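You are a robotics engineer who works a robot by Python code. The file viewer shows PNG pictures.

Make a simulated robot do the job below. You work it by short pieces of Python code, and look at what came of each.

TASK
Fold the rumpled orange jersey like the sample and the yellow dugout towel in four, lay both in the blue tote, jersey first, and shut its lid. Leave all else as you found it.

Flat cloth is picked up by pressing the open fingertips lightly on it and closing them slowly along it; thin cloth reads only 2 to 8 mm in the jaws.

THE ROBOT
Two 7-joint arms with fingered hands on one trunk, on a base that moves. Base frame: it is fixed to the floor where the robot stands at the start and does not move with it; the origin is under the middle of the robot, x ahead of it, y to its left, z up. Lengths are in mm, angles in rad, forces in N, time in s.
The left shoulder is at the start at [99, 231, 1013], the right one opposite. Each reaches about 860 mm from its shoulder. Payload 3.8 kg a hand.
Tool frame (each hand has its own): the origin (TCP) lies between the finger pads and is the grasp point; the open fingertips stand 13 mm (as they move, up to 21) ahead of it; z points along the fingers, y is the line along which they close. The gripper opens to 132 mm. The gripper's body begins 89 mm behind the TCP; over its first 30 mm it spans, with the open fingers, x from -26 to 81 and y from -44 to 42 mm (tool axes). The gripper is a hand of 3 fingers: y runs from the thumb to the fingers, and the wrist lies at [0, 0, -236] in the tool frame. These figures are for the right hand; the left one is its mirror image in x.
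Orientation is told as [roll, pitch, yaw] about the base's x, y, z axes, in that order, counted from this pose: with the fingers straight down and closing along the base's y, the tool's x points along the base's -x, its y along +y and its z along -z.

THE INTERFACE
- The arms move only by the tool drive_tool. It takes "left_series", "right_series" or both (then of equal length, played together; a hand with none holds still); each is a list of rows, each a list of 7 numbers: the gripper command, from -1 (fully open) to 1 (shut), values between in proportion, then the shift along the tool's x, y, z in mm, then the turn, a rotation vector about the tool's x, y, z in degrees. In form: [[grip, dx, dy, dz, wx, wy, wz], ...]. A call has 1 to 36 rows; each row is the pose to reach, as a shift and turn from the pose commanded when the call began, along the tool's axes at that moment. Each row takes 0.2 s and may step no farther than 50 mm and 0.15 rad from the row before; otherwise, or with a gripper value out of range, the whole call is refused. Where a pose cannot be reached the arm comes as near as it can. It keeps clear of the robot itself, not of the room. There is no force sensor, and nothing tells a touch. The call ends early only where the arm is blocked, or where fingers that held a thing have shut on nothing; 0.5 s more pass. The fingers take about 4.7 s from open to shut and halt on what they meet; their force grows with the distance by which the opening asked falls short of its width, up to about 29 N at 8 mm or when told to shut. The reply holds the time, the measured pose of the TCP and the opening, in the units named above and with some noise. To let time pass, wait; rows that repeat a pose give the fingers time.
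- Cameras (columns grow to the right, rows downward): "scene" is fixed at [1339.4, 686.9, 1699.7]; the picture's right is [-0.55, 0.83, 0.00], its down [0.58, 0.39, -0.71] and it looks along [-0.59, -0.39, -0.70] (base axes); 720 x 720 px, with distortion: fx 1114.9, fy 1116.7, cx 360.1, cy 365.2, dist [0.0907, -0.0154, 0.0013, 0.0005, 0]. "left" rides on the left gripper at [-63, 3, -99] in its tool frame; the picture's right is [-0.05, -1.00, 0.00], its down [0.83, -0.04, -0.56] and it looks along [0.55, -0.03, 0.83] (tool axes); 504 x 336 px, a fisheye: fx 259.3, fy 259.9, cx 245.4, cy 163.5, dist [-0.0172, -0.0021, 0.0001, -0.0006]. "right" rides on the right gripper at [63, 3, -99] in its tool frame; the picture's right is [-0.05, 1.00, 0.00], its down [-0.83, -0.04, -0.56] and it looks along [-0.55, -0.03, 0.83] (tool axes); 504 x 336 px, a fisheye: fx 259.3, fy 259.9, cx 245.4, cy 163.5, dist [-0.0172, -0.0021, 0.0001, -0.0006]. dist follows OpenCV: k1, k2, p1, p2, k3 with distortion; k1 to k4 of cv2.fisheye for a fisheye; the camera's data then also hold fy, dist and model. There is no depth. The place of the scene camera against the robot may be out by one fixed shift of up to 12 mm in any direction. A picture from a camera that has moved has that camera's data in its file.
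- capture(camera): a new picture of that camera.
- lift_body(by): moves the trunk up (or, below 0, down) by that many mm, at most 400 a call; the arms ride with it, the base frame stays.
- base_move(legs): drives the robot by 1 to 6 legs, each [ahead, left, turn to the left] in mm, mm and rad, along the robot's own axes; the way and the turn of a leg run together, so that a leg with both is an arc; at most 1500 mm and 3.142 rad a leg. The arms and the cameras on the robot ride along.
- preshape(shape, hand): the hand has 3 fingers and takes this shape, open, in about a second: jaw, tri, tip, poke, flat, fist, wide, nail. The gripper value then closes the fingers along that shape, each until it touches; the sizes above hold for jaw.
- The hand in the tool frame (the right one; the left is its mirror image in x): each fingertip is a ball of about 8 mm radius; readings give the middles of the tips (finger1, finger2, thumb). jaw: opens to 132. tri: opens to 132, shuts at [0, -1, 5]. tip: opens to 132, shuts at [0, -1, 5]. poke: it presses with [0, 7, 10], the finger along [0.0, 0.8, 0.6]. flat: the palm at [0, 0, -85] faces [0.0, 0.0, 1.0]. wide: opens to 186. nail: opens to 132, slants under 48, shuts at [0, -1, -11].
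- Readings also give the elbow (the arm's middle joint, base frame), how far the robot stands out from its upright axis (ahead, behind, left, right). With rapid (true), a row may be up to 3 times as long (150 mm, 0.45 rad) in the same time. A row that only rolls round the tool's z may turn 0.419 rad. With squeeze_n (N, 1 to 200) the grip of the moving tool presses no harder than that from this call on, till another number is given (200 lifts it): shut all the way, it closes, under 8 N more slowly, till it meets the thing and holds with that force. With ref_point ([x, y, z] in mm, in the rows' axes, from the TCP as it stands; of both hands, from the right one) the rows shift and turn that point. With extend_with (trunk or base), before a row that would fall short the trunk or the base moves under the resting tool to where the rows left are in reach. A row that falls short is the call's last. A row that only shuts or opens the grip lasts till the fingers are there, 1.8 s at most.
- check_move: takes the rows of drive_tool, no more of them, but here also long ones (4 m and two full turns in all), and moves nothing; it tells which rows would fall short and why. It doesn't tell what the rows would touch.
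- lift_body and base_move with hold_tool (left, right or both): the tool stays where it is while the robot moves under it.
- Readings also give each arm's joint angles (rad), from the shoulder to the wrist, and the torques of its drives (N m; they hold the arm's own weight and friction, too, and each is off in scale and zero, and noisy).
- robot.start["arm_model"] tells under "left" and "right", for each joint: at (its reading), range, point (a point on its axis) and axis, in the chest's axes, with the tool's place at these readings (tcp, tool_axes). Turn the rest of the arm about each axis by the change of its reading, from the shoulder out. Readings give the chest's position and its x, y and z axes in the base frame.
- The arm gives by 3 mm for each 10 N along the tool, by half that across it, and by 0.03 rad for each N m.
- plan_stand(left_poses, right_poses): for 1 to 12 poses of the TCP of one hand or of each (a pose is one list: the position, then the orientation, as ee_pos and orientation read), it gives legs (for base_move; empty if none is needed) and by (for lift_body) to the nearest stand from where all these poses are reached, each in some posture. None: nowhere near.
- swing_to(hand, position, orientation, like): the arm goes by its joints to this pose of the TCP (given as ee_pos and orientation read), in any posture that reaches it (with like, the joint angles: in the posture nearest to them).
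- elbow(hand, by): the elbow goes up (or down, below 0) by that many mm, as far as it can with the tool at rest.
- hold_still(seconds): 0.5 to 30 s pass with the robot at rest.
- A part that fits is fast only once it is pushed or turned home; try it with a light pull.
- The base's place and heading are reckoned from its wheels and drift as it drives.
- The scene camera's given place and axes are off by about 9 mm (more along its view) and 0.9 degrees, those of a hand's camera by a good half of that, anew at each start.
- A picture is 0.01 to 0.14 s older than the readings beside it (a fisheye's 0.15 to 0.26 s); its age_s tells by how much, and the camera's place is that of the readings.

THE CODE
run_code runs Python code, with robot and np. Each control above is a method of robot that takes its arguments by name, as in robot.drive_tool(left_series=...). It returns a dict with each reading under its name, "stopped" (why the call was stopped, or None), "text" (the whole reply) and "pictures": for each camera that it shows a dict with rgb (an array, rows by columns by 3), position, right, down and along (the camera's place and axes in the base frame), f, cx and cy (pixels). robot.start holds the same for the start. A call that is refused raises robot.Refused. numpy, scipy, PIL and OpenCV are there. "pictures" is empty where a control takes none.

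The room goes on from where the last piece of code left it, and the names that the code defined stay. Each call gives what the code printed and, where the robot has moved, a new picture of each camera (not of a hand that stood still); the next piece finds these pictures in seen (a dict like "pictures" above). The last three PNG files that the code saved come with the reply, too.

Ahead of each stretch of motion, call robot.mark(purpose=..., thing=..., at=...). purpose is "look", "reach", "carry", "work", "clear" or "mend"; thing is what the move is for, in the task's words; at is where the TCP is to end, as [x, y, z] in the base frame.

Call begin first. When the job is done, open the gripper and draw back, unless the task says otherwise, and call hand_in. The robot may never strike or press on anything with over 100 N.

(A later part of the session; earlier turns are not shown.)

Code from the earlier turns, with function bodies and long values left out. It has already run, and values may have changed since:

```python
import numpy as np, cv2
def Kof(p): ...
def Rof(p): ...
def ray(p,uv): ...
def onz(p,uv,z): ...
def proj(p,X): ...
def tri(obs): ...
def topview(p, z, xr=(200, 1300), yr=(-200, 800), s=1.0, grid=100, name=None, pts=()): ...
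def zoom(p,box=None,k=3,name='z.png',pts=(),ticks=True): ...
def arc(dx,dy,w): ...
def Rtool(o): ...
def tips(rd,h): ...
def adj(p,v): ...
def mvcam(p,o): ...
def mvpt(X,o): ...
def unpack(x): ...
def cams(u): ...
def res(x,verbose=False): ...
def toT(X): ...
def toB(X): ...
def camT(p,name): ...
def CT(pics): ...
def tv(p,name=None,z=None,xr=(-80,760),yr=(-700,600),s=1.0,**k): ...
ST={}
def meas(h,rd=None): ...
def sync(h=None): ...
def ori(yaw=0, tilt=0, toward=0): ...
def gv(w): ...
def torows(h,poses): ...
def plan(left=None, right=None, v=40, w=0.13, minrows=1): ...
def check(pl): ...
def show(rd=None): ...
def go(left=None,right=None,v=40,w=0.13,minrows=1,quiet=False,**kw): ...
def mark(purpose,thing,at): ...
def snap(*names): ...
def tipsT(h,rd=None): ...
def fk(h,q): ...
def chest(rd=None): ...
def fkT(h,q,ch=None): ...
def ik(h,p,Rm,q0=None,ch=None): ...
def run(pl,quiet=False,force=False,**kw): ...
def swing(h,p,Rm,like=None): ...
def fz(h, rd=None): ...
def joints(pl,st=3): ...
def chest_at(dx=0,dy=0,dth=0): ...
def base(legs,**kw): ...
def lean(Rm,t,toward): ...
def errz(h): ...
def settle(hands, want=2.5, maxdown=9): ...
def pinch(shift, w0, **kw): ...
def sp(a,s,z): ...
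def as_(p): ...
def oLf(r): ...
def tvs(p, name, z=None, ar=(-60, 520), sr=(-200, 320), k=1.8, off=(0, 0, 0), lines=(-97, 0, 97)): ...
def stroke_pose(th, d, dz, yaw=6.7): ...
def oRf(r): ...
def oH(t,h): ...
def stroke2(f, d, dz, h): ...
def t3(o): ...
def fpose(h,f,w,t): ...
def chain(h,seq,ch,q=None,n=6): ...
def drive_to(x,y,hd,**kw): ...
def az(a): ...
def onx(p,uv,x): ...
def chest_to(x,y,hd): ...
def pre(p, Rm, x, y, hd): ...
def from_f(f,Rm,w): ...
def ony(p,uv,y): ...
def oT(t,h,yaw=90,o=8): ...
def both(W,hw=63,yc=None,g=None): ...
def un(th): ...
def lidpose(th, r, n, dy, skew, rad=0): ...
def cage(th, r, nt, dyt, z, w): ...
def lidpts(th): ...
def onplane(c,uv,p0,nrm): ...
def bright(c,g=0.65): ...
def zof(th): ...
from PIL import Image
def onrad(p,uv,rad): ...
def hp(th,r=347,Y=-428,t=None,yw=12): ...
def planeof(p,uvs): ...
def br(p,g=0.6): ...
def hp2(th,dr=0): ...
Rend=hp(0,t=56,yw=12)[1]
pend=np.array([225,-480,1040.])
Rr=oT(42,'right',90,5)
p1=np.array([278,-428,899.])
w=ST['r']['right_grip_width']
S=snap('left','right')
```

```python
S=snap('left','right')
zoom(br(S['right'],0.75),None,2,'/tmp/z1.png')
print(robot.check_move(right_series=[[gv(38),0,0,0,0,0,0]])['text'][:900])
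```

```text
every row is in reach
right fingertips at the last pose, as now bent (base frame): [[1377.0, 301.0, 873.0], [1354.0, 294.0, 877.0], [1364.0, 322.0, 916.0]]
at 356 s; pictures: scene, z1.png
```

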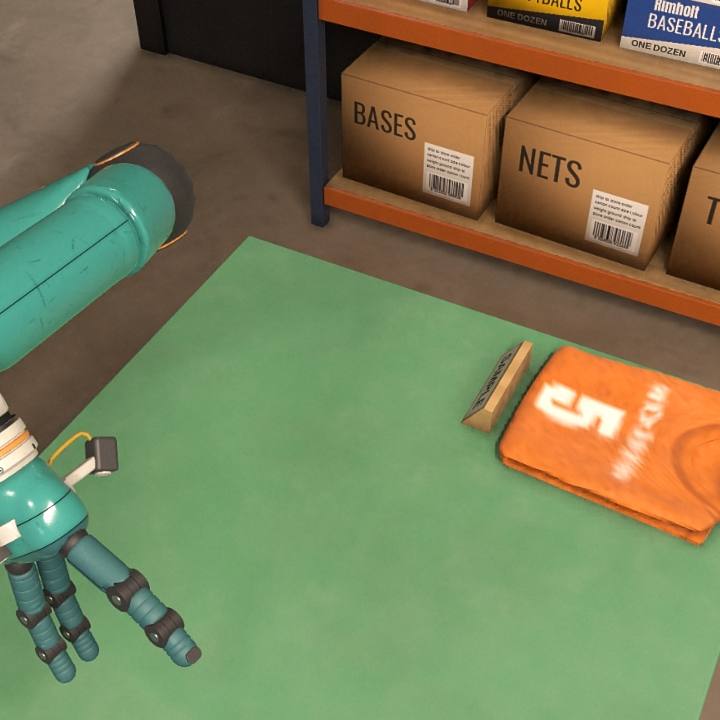

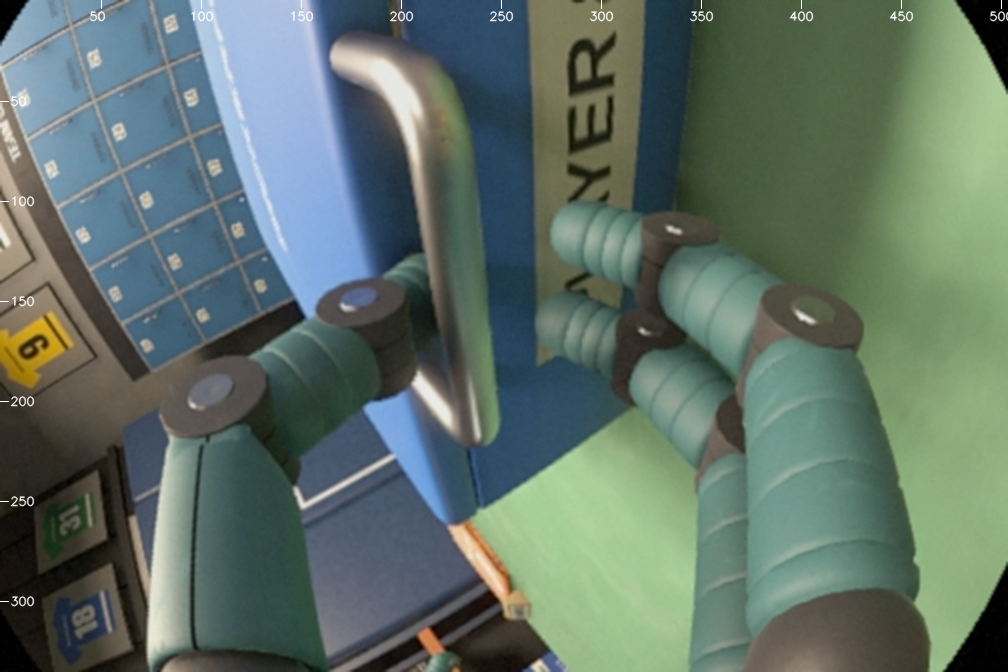

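```python
mark('clear','lid of the blue tote',pend)
pl=plan(right=[(p1+[-6,-1,11],Rend,gv(40)),(p1+[-19,-4,23],hp(0,t=54,yw=12)[1],gv(48)),(p1+[-36,-11,42],hp(0,t=51,yw=11)[1],gv(62)),(np.array([230,-460,990.]),hp(0,t=46,yw=8)[1],gv(95)),(pend,Rr,-1)],v=16)
run(pl)
S=snap('left','right')
zoom(br(S['left'],0.6),(110,110,340,330),4,'/tmp/z2.png')
zoom(br(S['right'],0.75),None,2,'/tmp/z1.png')
```

```text
left at [ 334.5 -100.  1014.8] err [-0.5  0.  -0.2] 0.003 w 132.0 q [ 2.46  1.55 -1.28  2.2  -1.71  1.48  1.36] tq [ 9.7   1.22  6.69 -3.34 -0.59 -0.22  0.01]
right at [ 225.2 -480.  1039.9] err [ 0.2  0.  -0.1] 0.002 w 131.0 q [ 2.35  1.58 -1.03  2.21  1.61 -1.42 -2.11] tq [ 6.58  0.37  7.63 -2.57 -0.35  0.63  0.07]
t 359.2 stopped None trunk [-292.0, 190.0] base [-241.5 -205.4] {"right joints allow a turn about the tool's z of": [5.061, -0.873]}
at 359 s; pictures: scene, right, z2.png, z1.png
```

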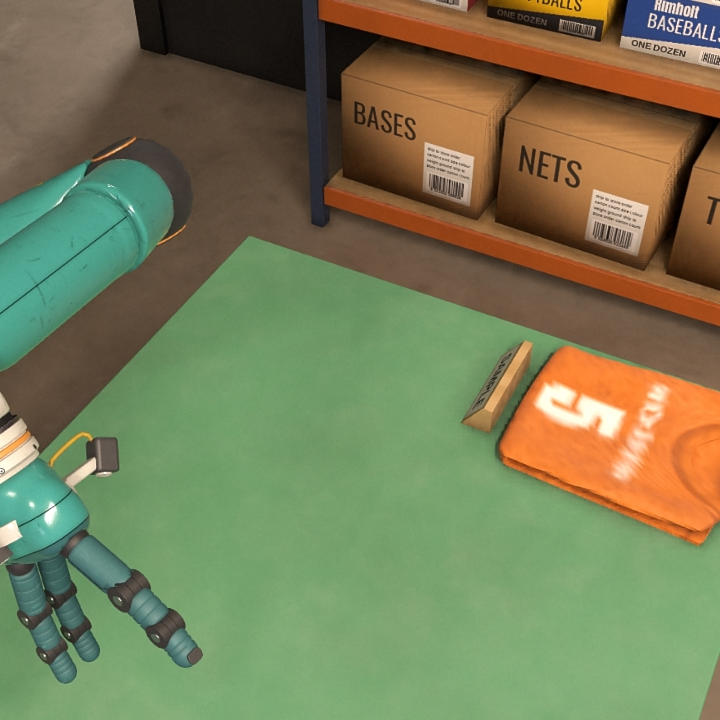

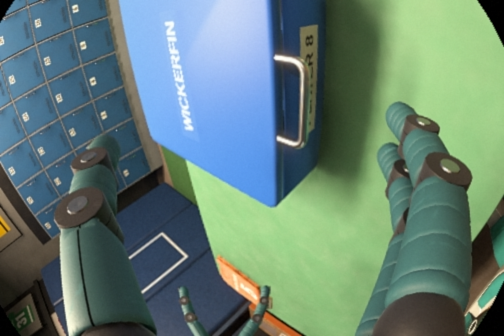

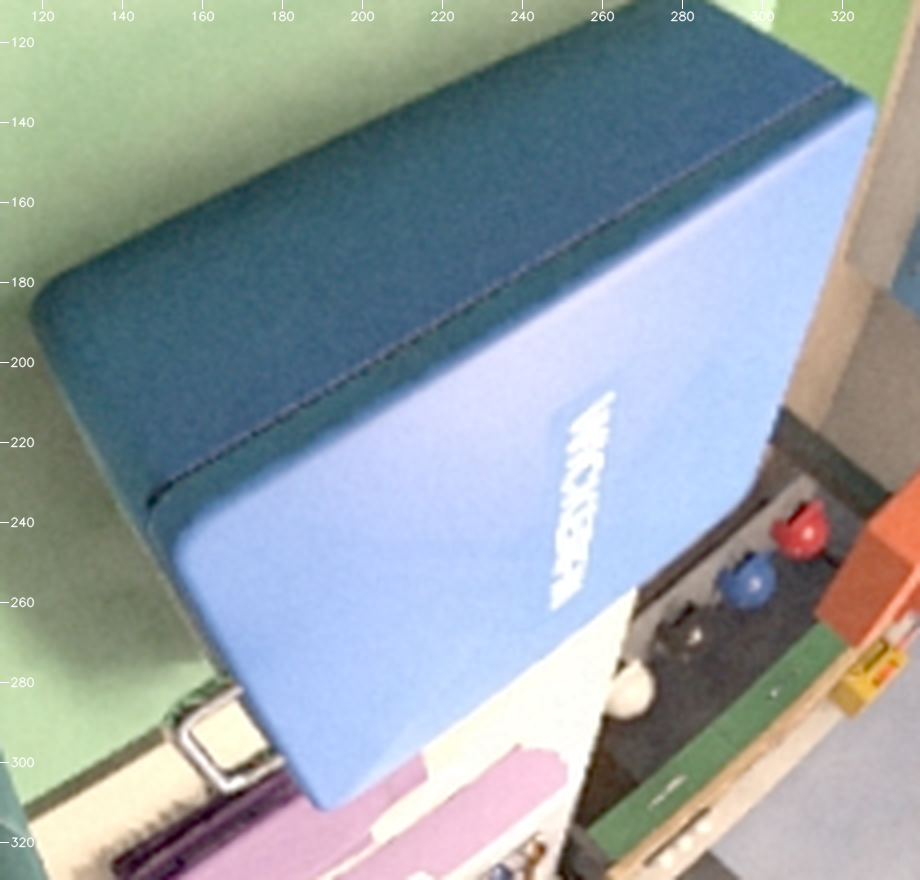

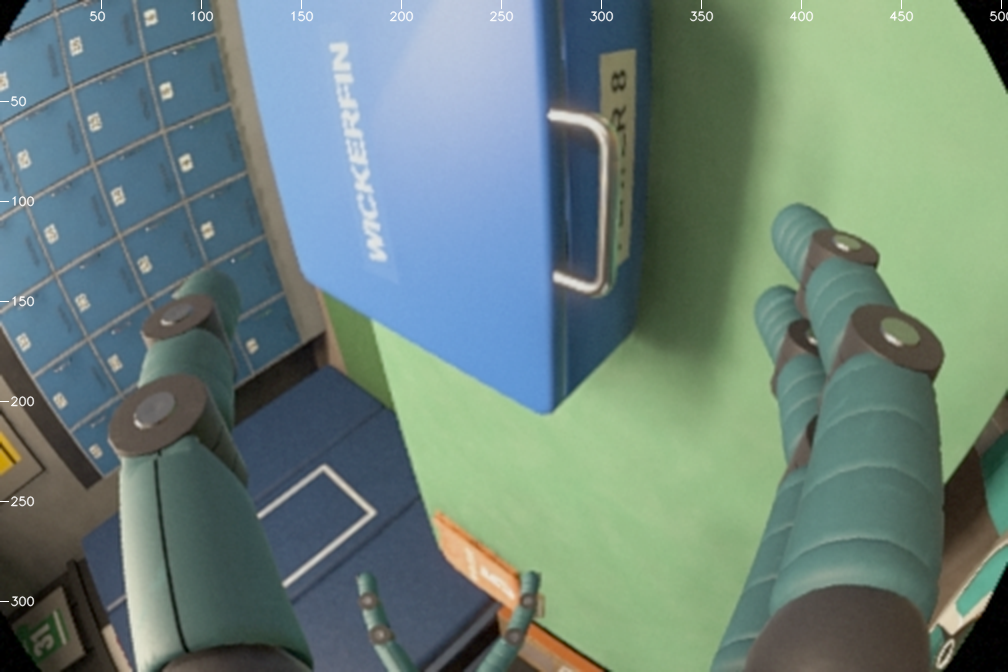

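```python
a=robot.start['pictures']['scene']['rgb']; b=robot.capture(camera='scene')['pictures']['scene']['rgb']
Image.fromarray(np.hstack([a,b])).save('/tmp/z1.png')
print(ST['r']['left_grip_width'],ST['r']['right_grip_width'])
```

```text
132.0 131.0
at 359 s; pictures: z1.png
```

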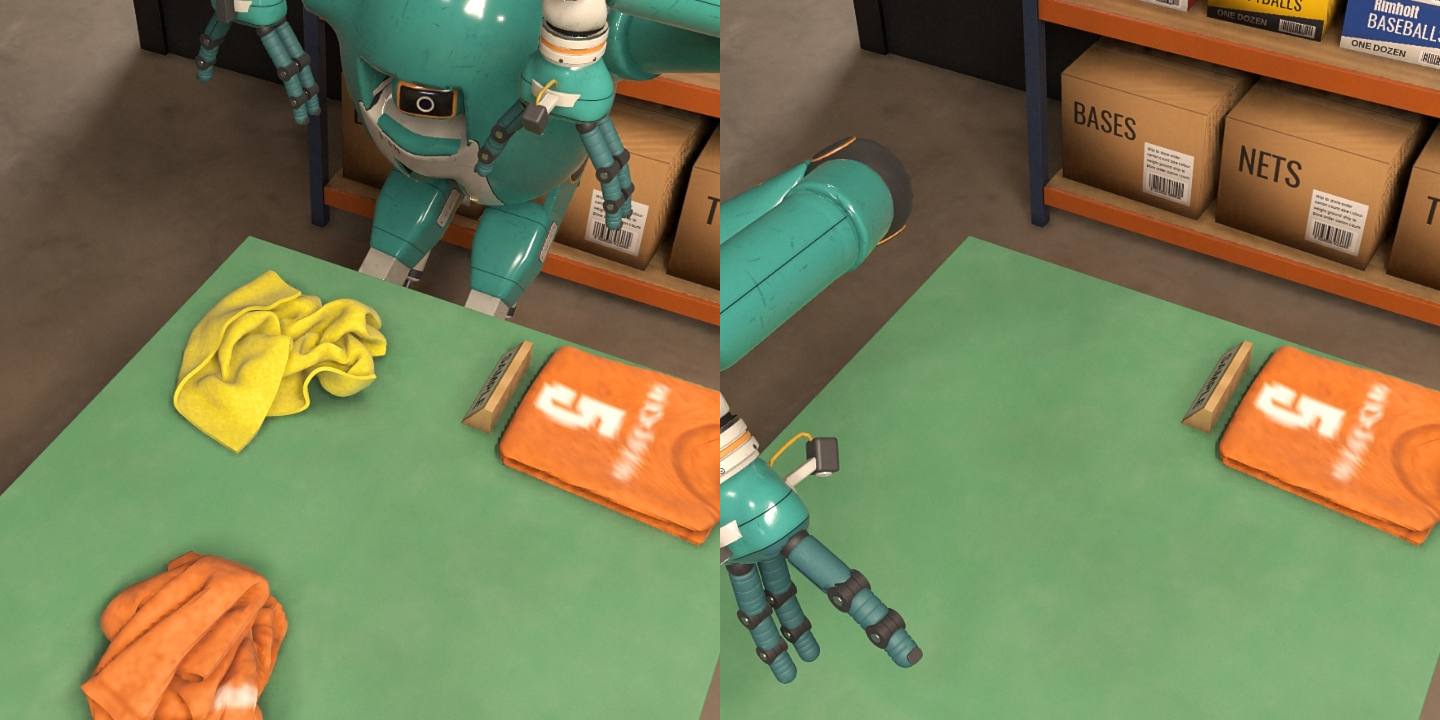

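Request:
hand_in()

```text
Handed in.
```

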